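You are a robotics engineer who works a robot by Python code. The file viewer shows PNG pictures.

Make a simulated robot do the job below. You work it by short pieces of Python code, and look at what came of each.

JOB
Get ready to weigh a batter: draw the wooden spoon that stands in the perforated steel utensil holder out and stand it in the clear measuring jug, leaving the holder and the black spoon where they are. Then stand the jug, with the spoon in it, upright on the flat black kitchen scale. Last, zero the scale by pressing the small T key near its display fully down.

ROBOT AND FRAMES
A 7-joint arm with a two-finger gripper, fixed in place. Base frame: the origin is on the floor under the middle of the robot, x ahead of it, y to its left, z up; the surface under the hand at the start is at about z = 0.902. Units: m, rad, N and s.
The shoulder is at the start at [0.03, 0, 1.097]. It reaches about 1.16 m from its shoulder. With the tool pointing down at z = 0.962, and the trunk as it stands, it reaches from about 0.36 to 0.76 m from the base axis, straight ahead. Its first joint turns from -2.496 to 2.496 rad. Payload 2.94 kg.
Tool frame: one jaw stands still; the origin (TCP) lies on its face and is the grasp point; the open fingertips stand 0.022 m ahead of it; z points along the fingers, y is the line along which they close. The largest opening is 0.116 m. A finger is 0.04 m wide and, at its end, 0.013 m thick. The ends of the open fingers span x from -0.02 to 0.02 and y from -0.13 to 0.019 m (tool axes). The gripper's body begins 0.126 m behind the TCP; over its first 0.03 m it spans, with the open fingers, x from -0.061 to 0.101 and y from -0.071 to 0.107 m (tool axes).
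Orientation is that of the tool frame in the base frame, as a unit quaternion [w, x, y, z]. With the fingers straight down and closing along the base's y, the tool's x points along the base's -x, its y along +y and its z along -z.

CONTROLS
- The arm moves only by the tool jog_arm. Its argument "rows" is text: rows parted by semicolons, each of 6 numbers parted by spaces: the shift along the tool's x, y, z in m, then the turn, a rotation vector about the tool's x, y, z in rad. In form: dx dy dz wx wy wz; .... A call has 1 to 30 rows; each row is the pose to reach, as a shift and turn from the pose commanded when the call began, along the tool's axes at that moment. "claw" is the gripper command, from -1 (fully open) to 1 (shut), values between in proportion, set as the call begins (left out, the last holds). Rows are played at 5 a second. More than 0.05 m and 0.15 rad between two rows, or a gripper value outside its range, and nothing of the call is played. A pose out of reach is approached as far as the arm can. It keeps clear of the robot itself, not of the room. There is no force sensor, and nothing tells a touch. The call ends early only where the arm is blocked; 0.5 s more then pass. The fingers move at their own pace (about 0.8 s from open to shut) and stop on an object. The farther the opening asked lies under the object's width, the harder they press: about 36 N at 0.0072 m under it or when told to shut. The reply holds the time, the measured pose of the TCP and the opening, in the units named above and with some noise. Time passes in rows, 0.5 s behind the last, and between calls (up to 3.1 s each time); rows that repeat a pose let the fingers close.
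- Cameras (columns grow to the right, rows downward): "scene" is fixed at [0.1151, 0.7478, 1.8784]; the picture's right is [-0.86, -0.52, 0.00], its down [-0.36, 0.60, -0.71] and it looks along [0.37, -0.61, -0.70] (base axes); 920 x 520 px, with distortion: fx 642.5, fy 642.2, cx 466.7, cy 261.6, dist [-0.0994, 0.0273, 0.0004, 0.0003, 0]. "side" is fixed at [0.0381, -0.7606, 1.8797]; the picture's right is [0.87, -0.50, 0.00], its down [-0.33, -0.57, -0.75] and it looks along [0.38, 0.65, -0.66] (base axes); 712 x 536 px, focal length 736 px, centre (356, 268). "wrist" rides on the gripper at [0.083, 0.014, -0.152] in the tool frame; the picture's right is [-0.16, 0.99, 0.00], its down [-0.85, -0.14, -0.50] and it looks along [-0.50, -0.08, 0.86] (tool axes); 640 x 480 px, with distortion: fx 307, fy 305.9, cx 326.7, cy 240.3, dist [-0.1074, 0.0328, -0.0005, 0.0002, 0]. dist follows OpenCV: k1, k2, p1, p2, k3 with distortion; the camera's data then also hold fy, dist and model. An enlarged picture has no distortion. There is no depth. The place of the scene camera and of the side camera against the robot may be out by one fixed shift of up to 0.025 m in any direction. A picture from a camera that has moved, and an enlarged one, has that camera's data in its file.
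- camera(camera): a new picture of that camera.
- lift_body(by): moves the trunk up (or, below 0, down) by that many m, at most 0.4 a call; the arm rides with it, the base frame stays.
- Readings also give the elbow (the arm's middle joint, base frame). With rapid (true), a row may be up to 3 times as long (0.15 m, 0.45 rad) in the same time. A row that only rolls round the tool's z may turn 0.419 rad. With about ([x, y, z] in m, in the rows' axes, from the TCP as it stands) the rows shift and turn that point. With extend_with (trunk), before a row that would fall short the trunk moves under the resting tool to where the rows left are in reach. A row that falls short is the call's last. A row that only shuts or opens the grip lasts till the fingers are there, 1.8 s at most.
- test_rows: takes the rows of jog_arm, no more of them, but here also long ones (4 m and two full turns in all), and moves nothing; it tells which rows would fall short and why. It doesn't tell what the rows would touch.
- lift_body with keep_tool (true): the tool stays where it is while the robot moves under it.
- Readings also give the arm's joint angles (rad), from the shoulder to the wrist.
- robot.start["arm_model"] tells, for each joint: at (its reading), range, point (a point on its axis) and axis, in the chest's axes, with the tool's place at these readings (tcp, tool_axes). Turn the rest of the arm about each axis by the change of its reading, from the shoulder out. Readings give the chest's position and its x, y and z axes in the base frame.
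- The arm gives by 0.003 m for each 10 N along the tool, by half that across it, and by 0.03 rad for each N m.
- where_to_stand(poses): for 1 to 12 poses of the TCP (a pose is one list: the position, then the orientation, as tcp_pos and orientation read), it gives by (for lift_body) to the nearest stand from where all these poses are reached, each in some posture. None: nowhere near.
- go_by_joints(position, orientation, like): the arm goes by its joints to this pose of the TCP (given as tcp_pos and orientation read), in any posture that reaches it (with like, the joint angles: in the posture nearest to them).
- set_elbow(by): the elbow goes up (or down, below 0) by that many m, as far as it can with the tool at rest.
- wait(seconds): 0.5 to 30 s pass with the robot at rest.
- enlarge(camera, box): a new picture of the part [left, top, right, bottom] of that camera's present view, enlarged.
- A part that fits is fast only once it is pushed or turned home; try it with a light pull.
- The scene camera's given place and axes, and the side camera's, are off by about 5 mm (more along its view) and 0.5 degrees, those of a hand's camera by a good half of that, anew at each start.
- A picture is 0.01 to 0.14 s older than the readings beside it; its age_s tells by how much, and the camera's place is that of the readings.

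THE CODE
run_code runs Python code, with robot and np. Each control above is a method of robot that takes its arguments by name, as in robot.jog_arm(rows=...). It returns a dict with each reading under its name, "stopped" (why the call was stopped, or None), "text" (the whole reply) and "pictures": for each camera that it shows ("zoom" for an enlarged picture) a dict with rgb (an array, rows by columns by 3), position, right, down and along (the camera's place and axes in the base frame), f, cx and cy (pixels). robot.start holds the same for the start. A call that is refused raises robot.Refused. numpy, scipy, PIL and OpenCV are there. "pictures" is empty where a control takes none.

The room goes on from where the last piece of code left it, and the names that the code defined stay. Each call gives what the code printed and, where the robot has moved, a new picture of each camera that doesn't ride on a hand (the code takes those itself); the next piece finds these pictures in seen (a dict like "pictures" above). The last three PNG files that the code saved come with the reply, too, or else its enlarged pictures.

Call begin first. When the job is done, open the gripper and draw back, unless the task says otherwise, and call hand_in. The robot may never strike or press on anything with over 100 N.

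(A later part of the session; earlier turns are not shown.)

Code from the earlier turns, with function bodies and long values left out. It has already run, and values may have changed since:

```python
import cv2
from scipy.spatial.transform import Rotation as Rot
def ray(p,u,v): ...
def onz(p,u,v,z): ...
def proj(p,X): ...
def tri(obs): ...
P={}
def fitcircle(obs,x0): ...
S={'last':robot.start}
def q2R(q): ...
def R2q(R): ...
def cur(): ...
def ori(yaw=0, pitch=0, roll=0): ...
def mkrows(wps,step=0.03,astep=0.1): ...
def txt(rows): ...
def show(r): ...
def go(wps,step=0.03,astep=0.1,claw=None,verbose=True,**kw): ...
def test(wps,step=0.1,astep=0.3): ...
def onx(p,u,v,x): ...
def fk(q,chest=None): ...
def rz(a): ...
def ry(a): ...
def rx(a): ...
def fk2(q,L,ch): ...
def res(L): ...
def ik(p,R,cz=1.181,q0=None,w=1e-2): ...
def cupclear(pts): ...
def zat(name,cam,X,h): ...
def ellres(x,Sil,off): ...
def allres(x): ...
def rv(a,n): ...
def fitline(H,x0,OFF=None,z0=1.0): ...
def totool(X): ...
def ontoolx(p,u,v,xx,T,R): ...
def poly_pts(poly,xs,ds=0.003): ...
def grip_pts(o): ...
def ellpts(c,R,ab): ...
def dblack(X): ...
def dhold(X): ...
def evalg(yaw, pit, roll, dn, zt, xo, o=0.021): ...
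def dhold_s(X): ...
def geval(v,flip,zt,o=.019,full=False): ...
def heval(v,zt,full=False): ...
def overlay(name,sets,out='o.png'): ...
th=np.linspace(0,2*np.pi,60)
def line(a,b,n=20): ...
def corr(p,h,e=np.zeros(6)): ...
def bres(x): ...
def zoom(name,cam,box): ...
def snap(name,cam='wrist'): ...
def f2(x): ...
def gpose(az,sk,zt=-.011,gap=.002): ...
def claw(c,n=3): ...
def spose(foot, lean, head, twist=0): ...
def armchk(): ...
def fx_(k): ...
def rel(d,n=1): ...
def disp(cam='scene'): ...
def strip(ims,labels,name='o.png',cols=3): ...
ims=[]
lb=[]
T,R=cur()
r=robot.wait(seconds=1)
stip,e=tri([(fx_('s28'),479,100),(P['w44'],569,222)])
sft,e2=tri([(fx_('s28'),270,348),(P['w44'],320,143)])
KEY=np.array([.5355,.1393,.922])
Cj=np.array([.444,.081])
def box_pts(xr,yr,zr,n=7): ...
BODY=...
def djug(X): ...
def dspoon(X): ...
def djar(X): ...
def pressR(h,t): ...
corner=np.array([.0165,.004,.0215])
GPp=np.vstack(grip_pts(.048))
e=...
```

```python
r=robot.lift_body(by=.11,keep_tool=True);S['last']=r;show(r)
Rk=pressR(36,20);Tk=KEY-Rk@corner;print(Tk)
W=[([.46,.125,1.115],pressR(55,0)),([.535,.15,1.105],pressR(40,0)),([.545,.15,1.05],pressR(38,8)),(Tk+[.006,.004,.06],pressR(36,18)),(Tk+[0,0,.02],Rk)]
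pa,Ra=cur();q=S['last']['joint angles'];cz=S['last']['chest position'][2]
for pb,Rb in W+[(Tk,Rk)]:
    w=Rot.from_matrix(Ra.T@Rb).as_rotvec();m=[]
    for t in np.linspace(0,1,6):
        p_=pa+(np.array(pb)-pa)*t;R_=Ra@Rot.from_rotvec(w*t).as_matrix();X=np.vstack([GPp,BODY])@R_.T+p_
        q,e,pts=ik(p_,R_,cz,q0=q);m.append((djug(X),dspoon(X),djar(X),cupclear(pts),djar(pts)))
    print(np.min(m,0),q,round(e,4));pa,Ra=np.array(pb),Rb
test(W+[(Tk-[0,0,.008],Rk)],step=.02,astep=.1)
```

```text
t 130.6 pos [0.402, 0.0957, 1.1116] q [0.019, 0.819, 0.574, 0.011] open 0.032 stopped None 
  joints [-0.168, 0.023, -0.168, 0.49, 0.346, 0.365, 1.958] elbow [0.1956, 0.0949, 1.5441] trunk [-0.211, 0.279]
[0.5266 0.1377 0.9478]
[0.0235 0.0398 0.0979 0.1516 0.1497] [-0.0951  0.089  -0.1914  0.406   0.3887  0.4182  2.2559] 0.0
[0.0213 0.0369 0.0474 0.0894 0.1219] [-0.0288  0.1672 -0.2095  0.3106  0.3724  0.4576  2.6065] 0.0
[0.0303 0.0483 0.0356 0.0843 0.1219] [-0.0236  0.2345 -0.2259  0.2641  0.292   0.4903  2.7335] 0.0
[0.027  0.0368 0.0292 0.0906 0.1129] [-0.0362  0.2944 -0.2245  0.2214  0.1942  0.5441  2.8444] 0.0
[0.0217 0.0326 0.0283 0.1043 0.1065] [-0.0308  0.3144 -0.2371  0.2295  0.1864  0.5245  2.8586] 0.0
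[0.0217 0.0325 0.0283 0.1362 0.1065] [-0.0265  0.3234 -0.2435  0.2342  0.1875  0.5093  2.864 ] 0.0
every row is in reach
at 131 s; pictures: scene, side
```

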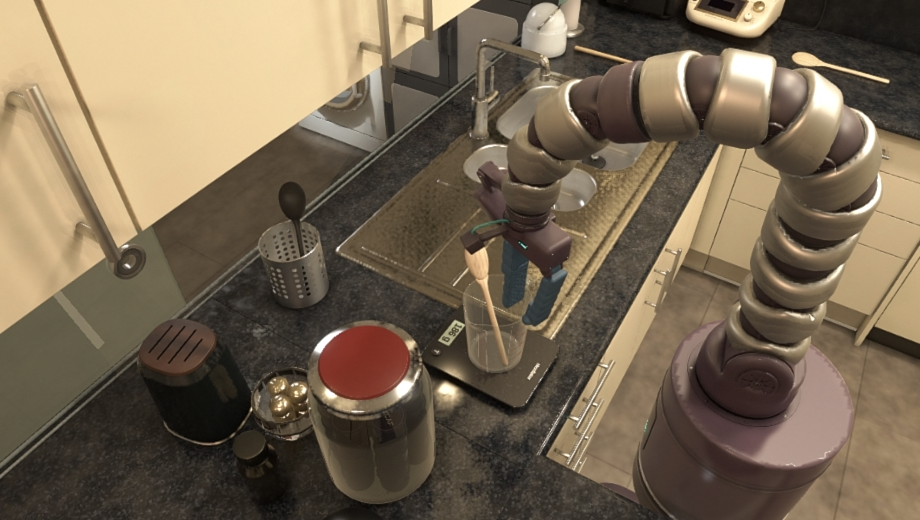

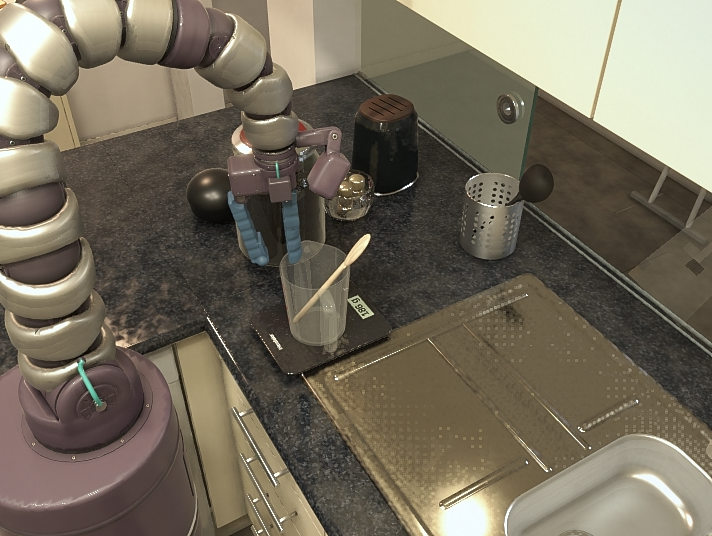

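```python
go(W[:2],step=.012,astep=.06,claw=0.17);armchk()
go(W[2:4],step=.008,astep=.04);armchk()
zat('s29','side',[.53,.11,1.03],100);zat('c18','scene',[.54,.13,1.0],80);snap('w45')
```

```text
t 133.6 pos [0.5356, 0.1494, 1.1049] q [0.004, 0.94, 0.341, 0.0] open 0.048 stopped None 
  joints [0.04, 0.159, -0.267, 0.305, 0.468, 0.464, 2.583] elbow [0.3214, 0.1246, 1.4923] trunk [-0.211, 0.279]
centreline: cupboard 0.092 jar 0.13
t 136.6 pos [0.5322, 0.1447, 1.009] q [0.048, 0.939, 0.307, -0.147] open 0.048 stopped None 
  joints [0.119, 0.284, -0.333, 0.204, 0.337, 0.555, 2.845] elbow [0.4063, 0.135, 1.3969] trunk [-0.211, 0.279]
centreline: cupboard 0.106 jar 0.118
at 137 s; pictures: scene, side, s29.png, c18.png, w45.png
```

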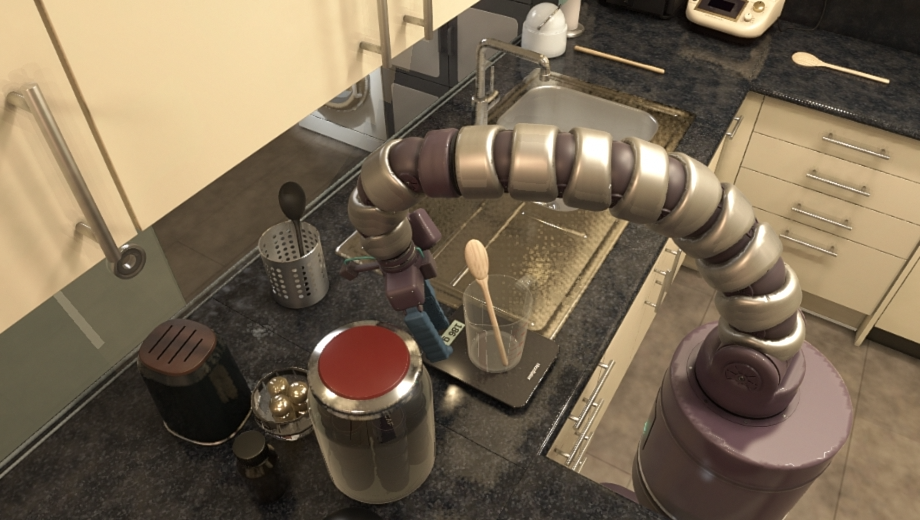

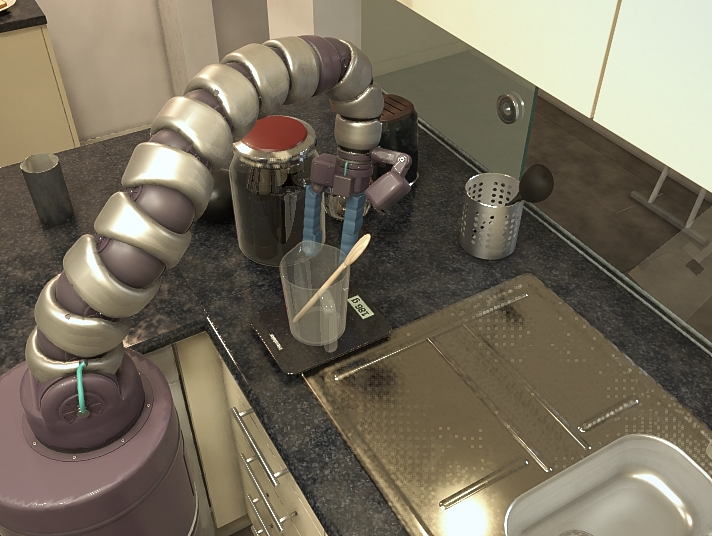

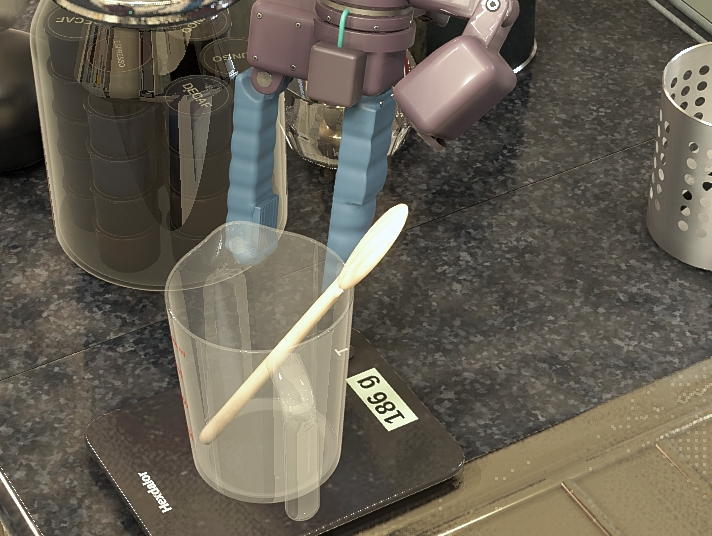

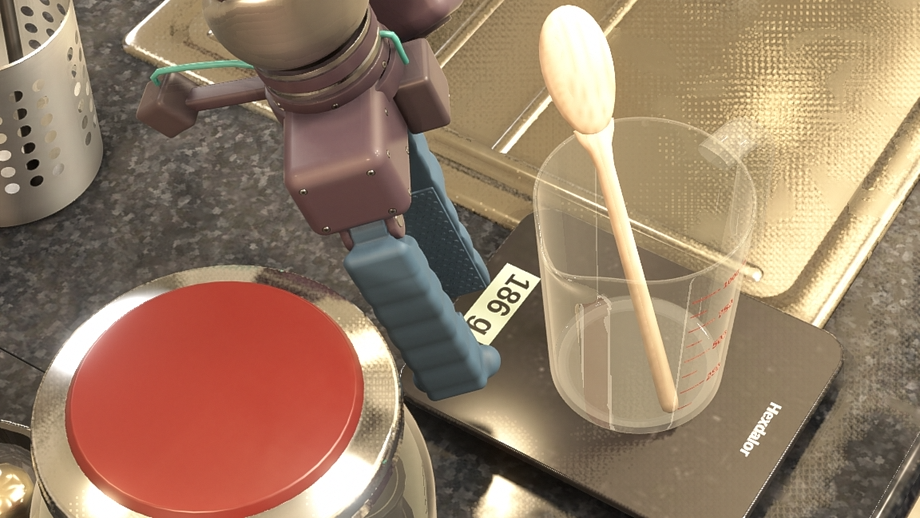

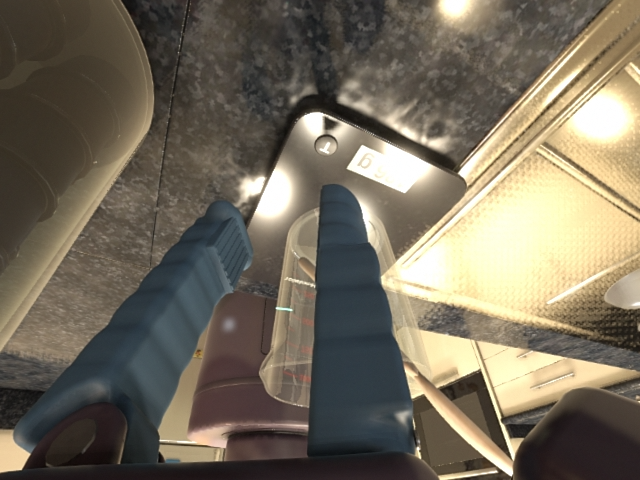

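```python
print(onz(P['w45'],326,145,.922))
go([(Tk+[0,0,.03],Rk),(Tk+[0,0,.012],Rk)],step=.005,astep=.02);armchk();print(Tk)
r=robot.wait(seconds=.5);S['last']=r;show(r)
zoom('w46','wrist',[270,125,410,230])
T,R=cur();print('corner',T+R@corner)
overlay('w46',[(np.array([KEY,T+R@corner]),(255,0,0)),(KEY+np.c_[.0085*np.cos(th),.0085*np.sin(th),0*th],(0,255,0))])
zat('c19','scene',KEY+[0,0,.01],40)
```

```text
[0.5388 0.1404 0.922 ]
t 139.3 pos [0.5276, 0.1374, 0.959] q [0.051, 0.938, 0.302, -0.164] open 0.048 stopped None 
  joints [0.119, 0.311, -0.344, 0.215, 0.316, 0.529, 2.864] elbow [0.4241, 0.1371, 1.3667] trunk [-0.211, 0.279]
centreline: cupboard 0.145 jar 0.114
[0.5266 0.1377 0.9478]
t 139.8 pos [0.5274, 0.1373, 0.959] q [0.051, 0.938, 0.302, -0.164] open 0.048 stopped None 
  joints [0.119, 0.311, -0.344, 0.216, 0.316, 0.529, 2.862] elbow [0.4206, 0.1368, 1.3661] trunk [-0.211, 0.279]
corner [0.5364 0.1389 0.9332]
at 140 s; pictures: scene, side, w46.png, o.png, c19.png
```

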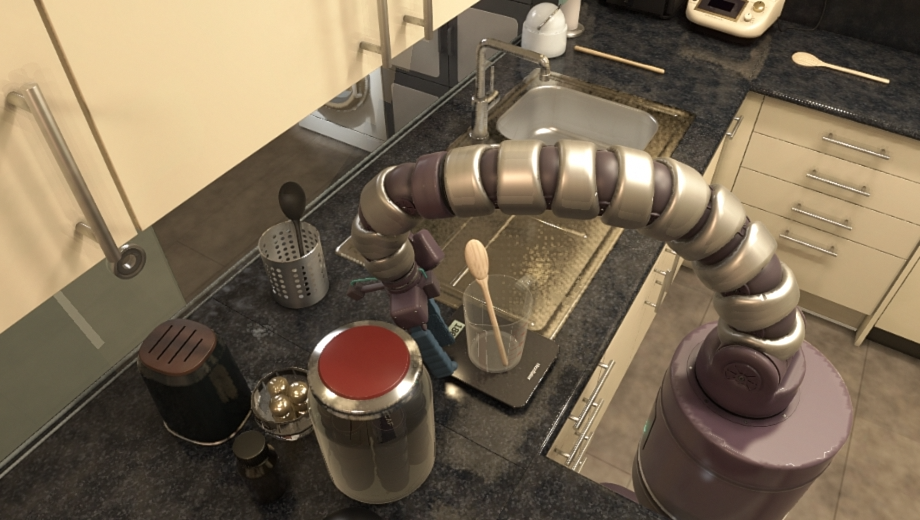

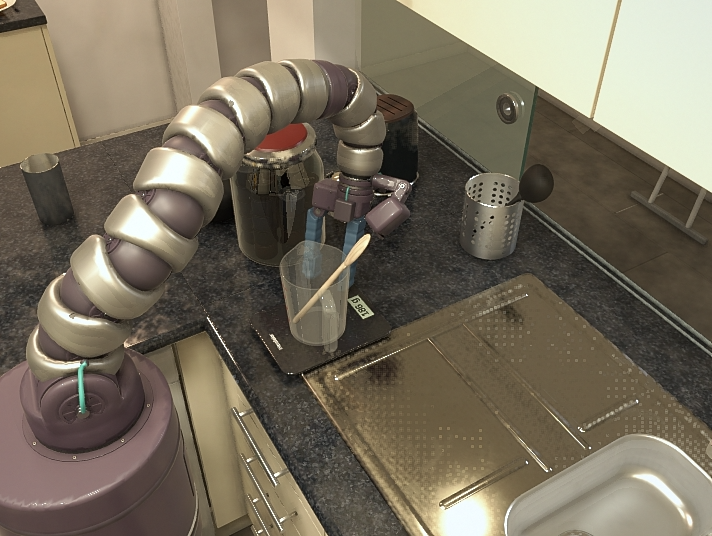

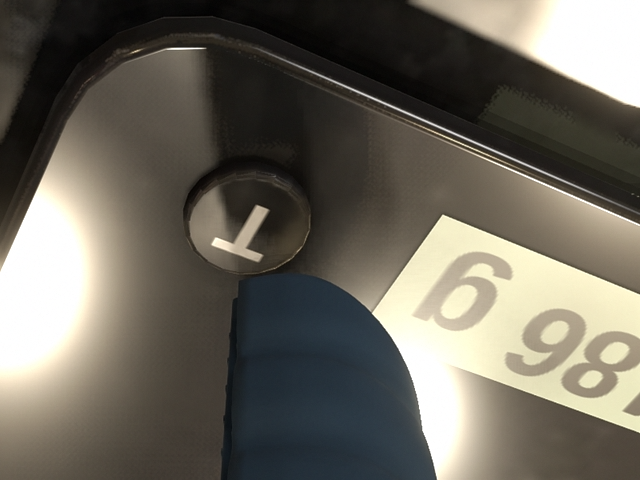

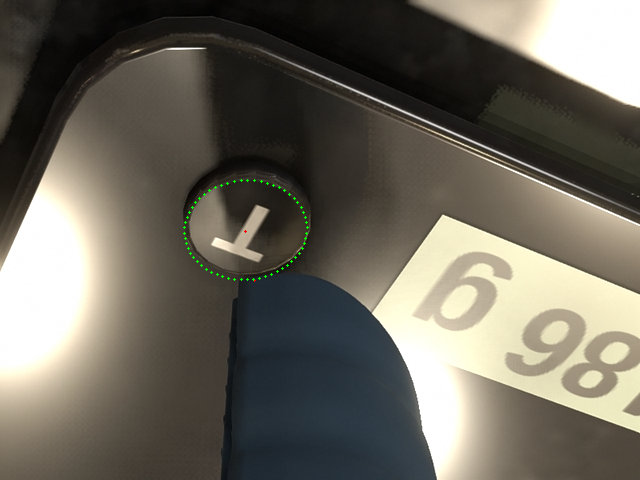

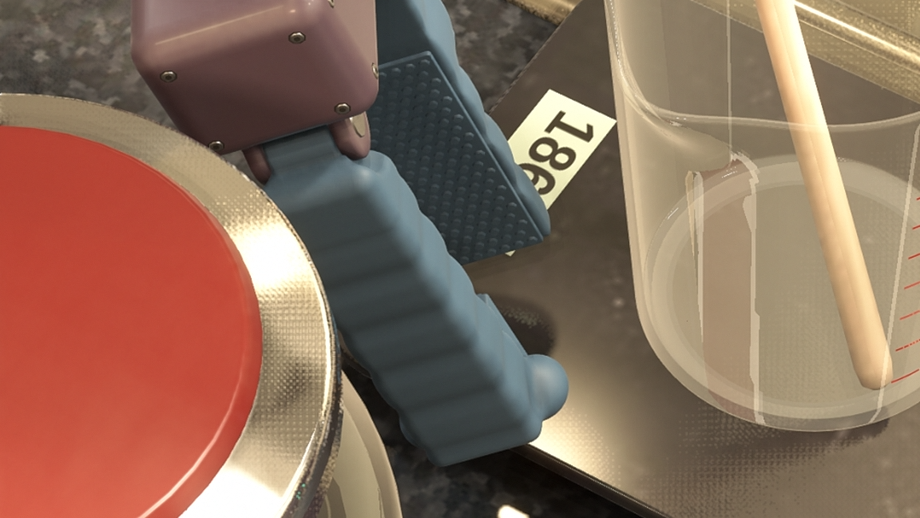

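```python
T,R=cur();out=np.array([np.cos(np.radians(36)),np.sin(np.radians(36)),0])
def kv():
    a=robot.enlarge(camera='wrist',box=[280,135,420,240])['pictures']['zoom']['rgb'];return cv2.resize(a,(426,320),interpolation=cv2.INTER_AREA)
ims=[];lb=[]
r=rel(-.002*R[:,1]+.0003*out+[0,0,-.007],4);show(r);ims.append(kv());lb.append(str(r['tcp_pos'][2]))
for i in range(4):
    r=rel([0,0,-.002],3);show(r);ims.append(kv());lb.append(str(r['tcp_pos'][2]))
strip(ims,lb,cols=3);zat('s30','side',KEY,35)
```

```text
t 141.0 pos [0.5248, 0.1385, 0.9526] q [0.051, 0.938, 0.302, -0.164] open 0.048 stopped None 
  joints [0.117, 0.312, -0.346, 0.218, 0.316, 0.524, 2.868] elbow [0.4217, 0.1393, 1.3624] trunk [-0.211, 0.279]
t 141.9 pos [0.5249, 0.1389, 0.9499] q [0.051, 0.938, 0.302, -0.164] open 0.048 stopped None 
  joints [0.117, 0.314, -0.346, 0.218, 0.314, 0.524, 2.869] elbow [0.4246, 0.1346, 1.362] trunk [-0.211, 0.279]
t 142.7 pos [0.5255, 0.1393, 0.9497] q [0.051, 0.938, 0.302, -0.164] open 0.048 stopped None 
  joints [0.117, 0.316, -0.346, 0.216, 0.314, 0.522, 2.869] elbow [0.4254, 0.1394, 1.3589] trunk [-0.211, 0.279]
t 143.6 pos [0.5257, 0.139, 0.9475] q [0.051, 0.938, 0.302, -0.164] open 0.048 stopped None 
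  joints [0.115, 0.316, -0.347, 0.22, 0.314, 0.52, 2.869] elbow [0.4256, 0.1402, 1.3572] trunk [-0.211, 0.279]
t 144.4 pos [0.5244, 0.1382, 0.9451] q [0.05, 0.938, 0.301, -0.164] open 0.048 stopped None 
  joints [0.117, 0.318, -0.347, 0.218, 0.312, 0.518, 2.869] elbow [0.4236, 0.1374, 1.3573] trunk [-0.211, 0.279]
at 144 s; pictures: scene, side, o.png, s30.png
```

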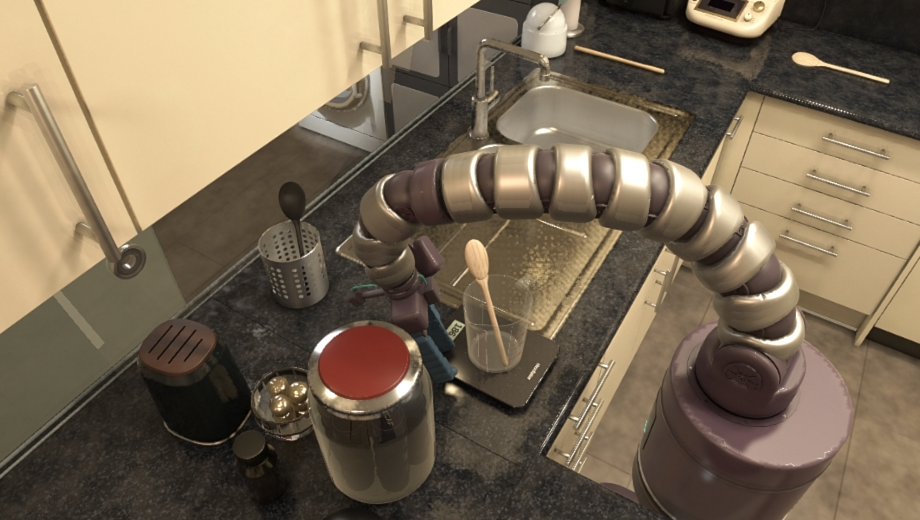

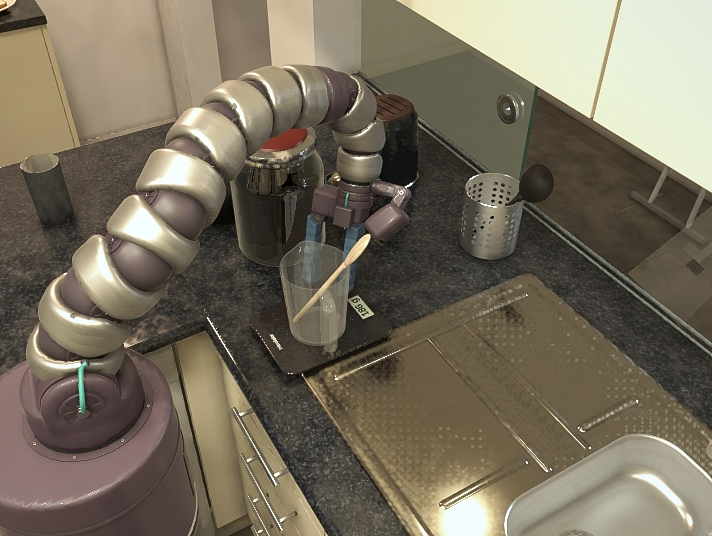

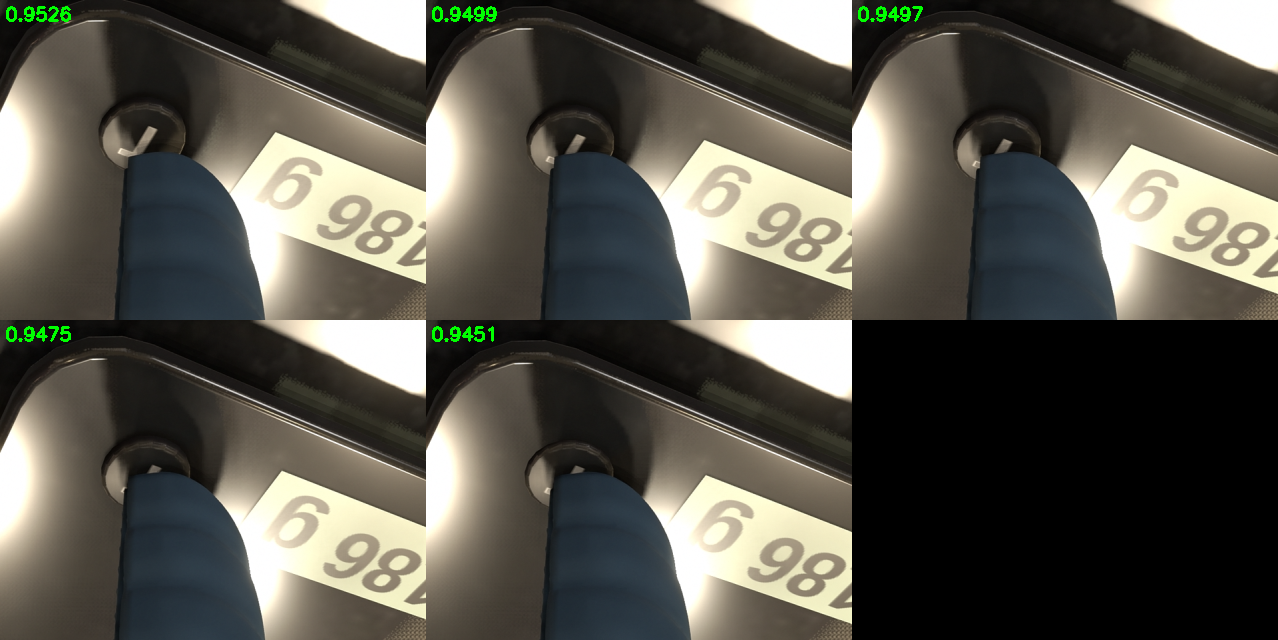

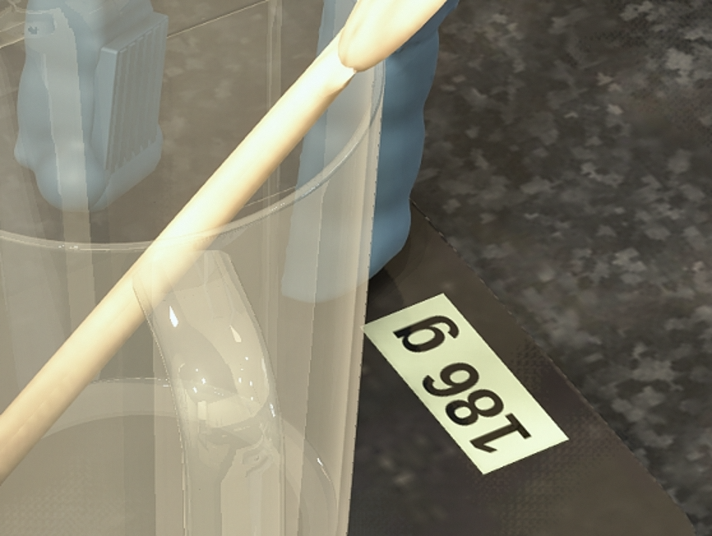

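```python
ims=[];lb=[]
for i in range(3):
    r=rel([0,0,-.0015],3);show(r);ims.append(kv());lb.append(str(r['tcp_pos'][2]))
strip(ims,lb,cols=3);zat('s31','side',KEY,35)
```

```text
t 145.1 pos [0.5251, 0.1388, 0.9439] q [0.051, 0.938, 0.302, -0.164] open 0.048 stopped None 
  joints [0.117, 0.318, -0.347, 0.218, 0.312, 0.518, 2.871] elbow [0.4236, 0.1374, 1.3573] trunk [-0.211, 0.279]
t 145.9 pos [0.525, 0.1387, 0.9437] q [0.051, 0.938, 0.302, -0.164] open 0.048 stopped None 
  joints [0.115, 0.318, -0.347, 0.22, 0.312, 0.517, 2.869] elbow [0.4229, 0.1383, 1.357] trunk [-0.211, 0.279]
t 146.6 pos [0.525, 0.1388, 0.9437] q [0.052, 0.938, 0.302, -0.163] open 0.048 stopped None 
  joints [0.115, 0.318, -0.347, 0.218, 0.311, 0.518, 2.873] elbow [0.426, 0.1389, 1.3569] trunk [-0.211, 0.279]
at 147 s; pictures: scene, side, o.png, s31.png
```

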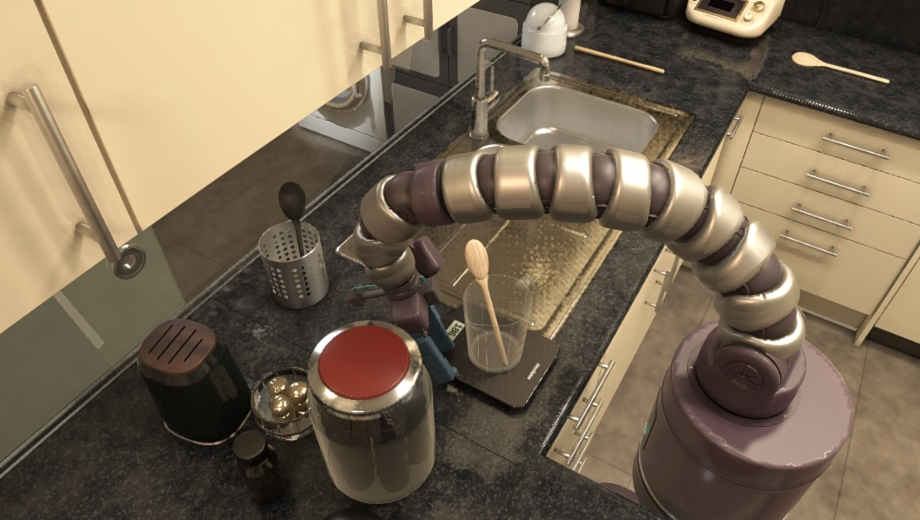

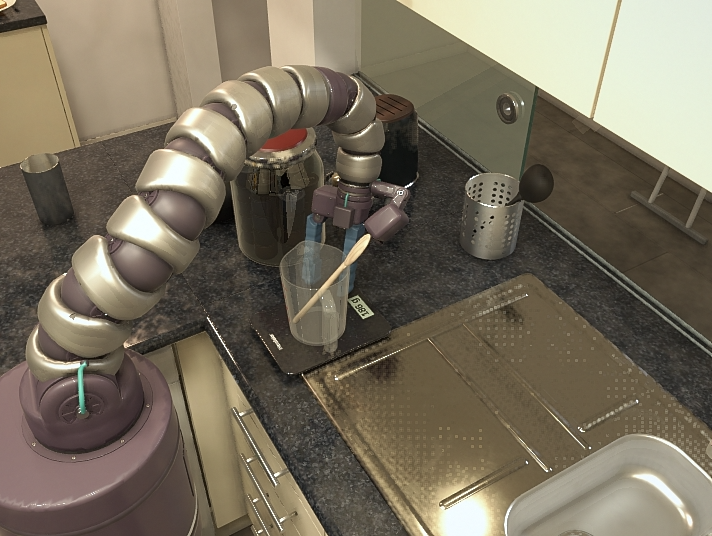

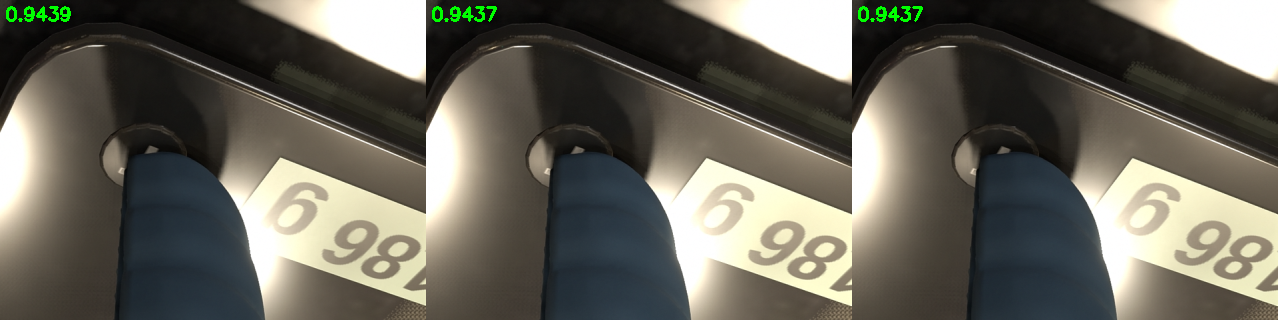

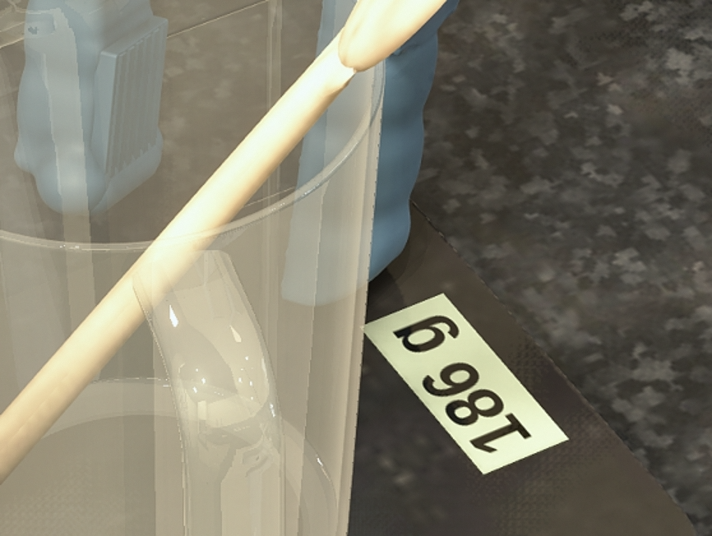

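```python
ims=[];lb=[]
r=rel([0,0,.018],4);show(r);ims.append(kv());lb.append('released')
for i in range(2):
    r=robot.wait(seconds=1.0);S['last']=r;ims.append(kv());lb.append('wait')
strip(ims,lb,cols=3);zat('s32','side',KEY,35)
```

```text
t 147.9 pos [0.5244, 0.1384, 0.9575] q [0.051, 0.938, 0.302, -0.164] open 0.048 stopped None 
  joints [0.112, 0.311, -0.342, 0.216, 0.314, 0.527, 2.866] elbow [0.4208, 0.1357, 1.3667] trunk [-0.211, 0.279]
at 150 s; pictures: scene, side, o.png, s32.png
```

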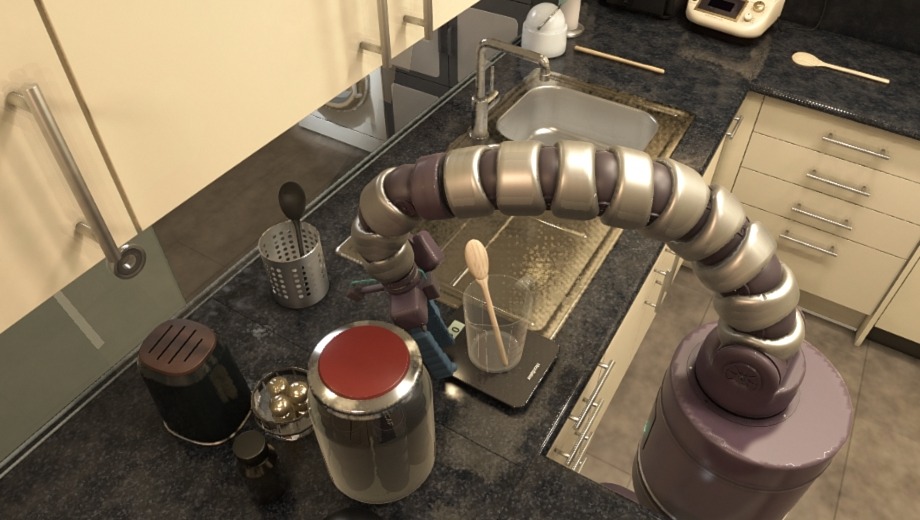

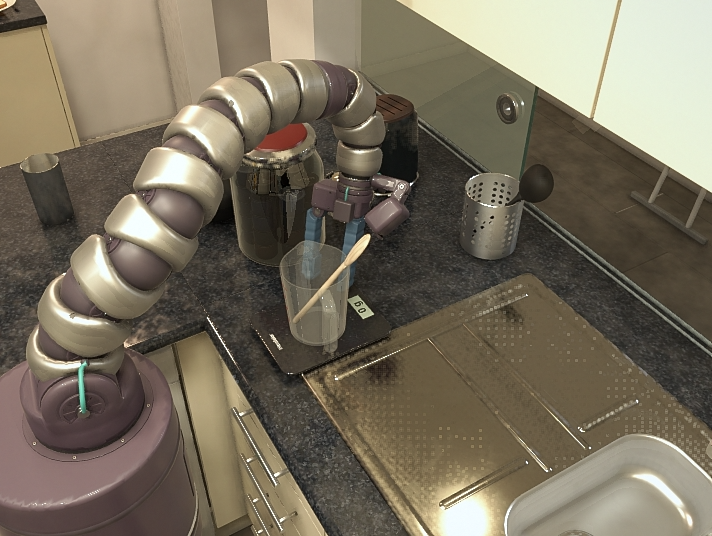

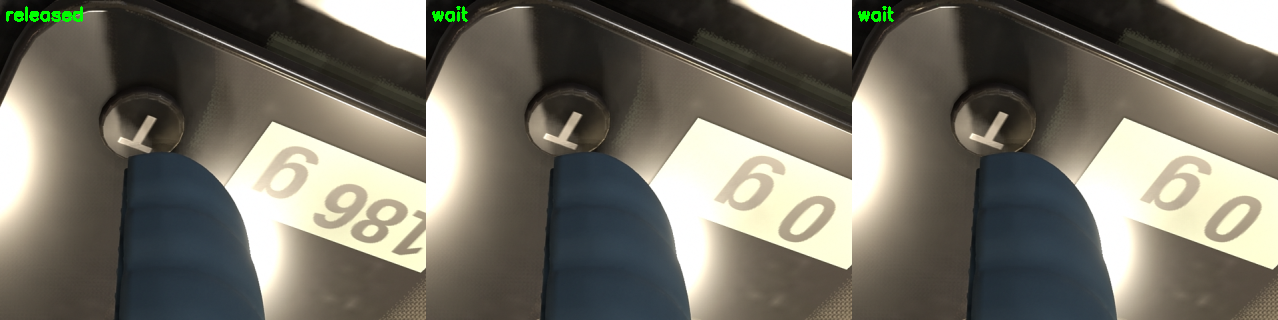

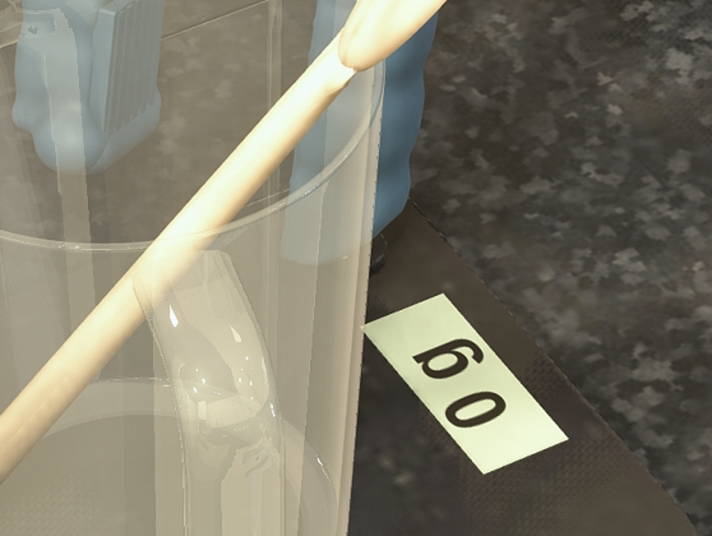

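```python
go([W[3],W[2],W[1]],step=.008,astep=.04);armchk()
go([W[0],([.43,.11,1.20],pressR(70,0))],step=.012,astep=.06);armchk()
W2=[([.44,-.17,1.21],ori(0,0,30))]
r=test(W2,step=.02)
if 'every' in r['text']: go(W2,step=.02,astep=.1);armchk();claw(-1,4)
r=robot.wait(seconds=3);S['last']=r
zat('s33','side',[.46,.08,1.0],100);zat('c20','scene',[.46,.08,1.0],85);zoom('c21','scene',[220,160,380,320])
```

```text
t 154.4 pos [0.5358, 0.1514, 1.1038] q [0.004, 0.94, 0.342, -0.003] open 0.048 stopped None 
  joints [0.019, 0.164, -0.25, 0.305, 0.438, 0.466, 2.594] elbow [0.3247, 0.1218, 1.4928] trunk [-0.211, 0.279]
centreline: cupboard 0.09 jar 0.13
t 157.9 pos [0.4297, 0.1067, 1.2011] q [-0.001, 0.818, 0.575, 0.004] open 0.048 stopped None 
  joints [-0.045, 0.04, -0.171, 0.377, 0.347, 0.501, 1.984] elbow [0.2067, 0.0896, 1.5661] trunk [-0.211, 0.279]
centreline: cupboard 0.163 jar 0.189
every row is in reach
t 161.7 pos [0.4403, -0.1675, 1.2088] q [-0.001, 0.259, 0.966, 0.001] open 0.048 stopped None 
  joints [0.073, 0.066, 0.223, 0.328, -0.436, 0.536, 0.339] elbow [0.2195, -0.1263, 1.5598] trunk [-0.211, 0.279]
centreline: cupboard 0.15 jar 0.454
t 163.9 pos [0.44, -0.1671, 1.207] q [-0.003, 0.259, 0.966, 0.002] open 0.1158 stopped None 
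  joints [0.072, 0.066, 0.223, 0.328, -0.435, 0.536, 0.34] elbow [0.2198, -0.1273, 1.5567] trunk [-0.211, 0.279]
at 167 s; pictures: scene, side, s33.png, c20.png, c21.png
```

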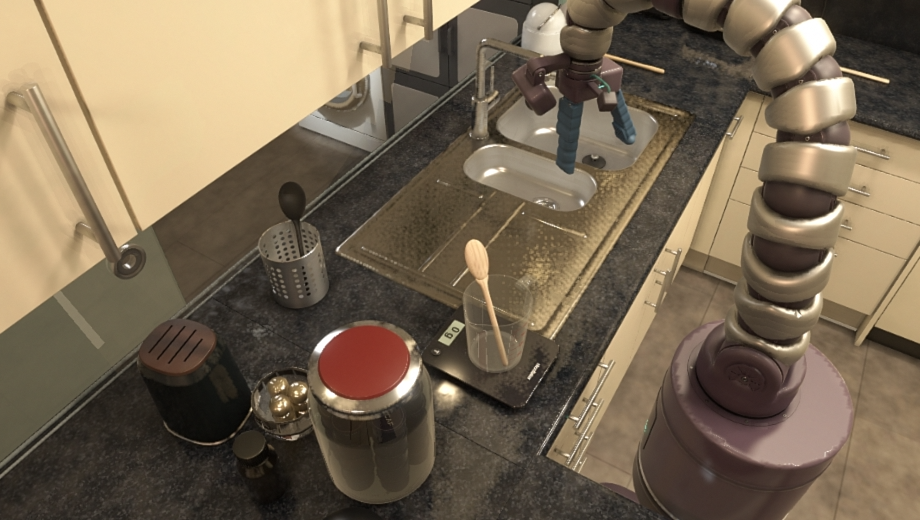

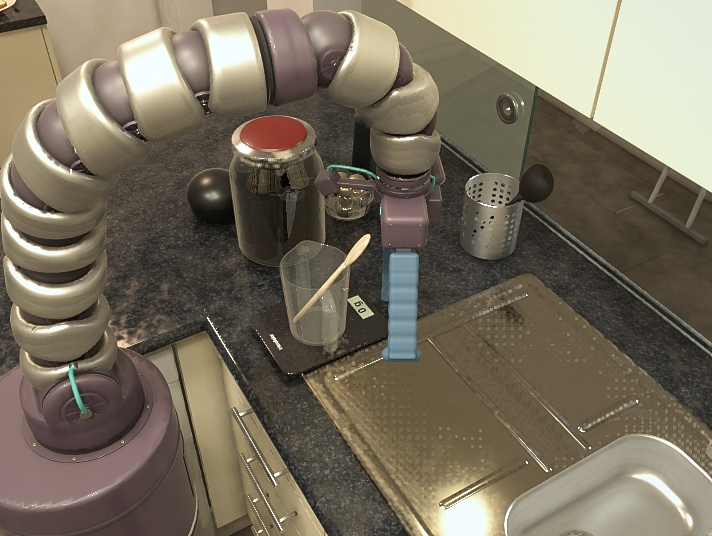

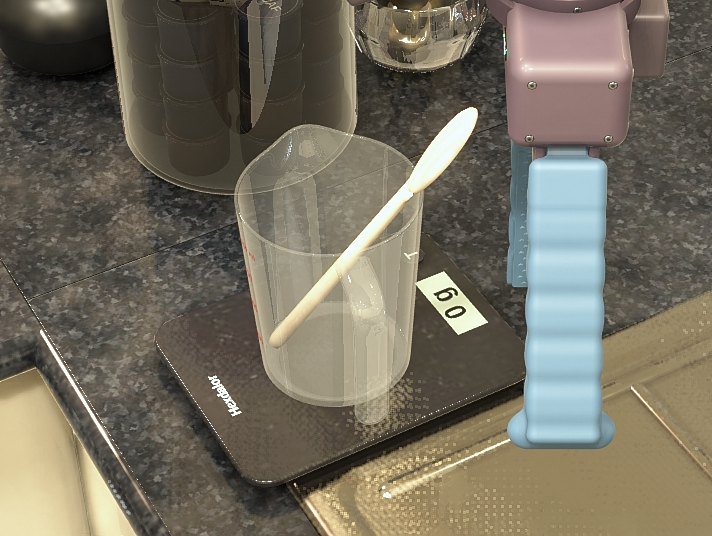

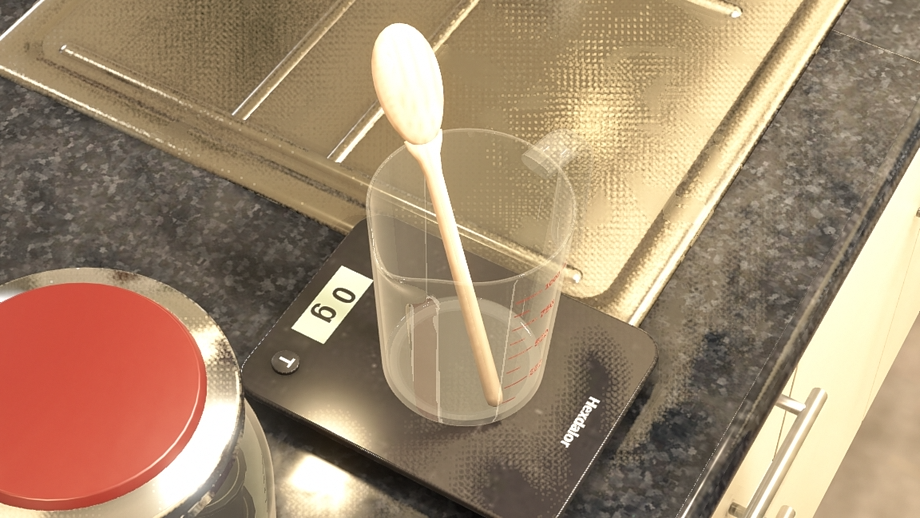

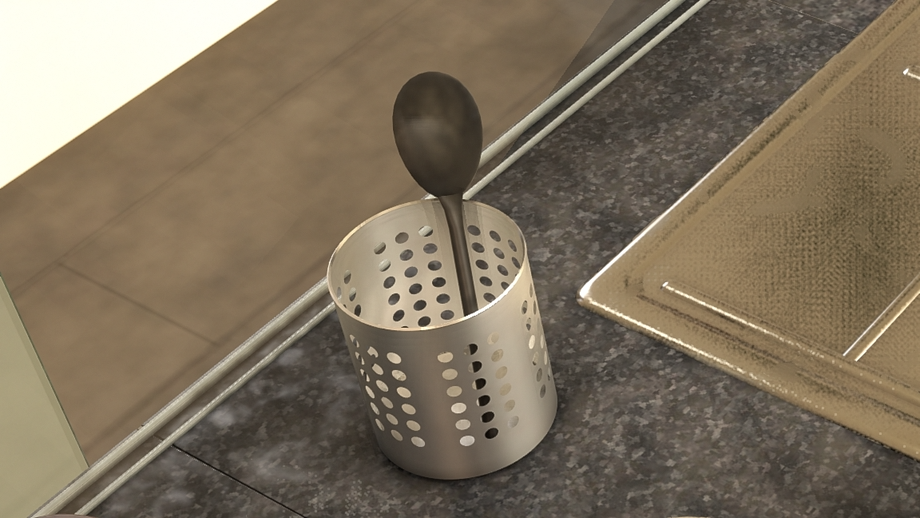

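Request:
hand_in()

```text
Handed in.
```

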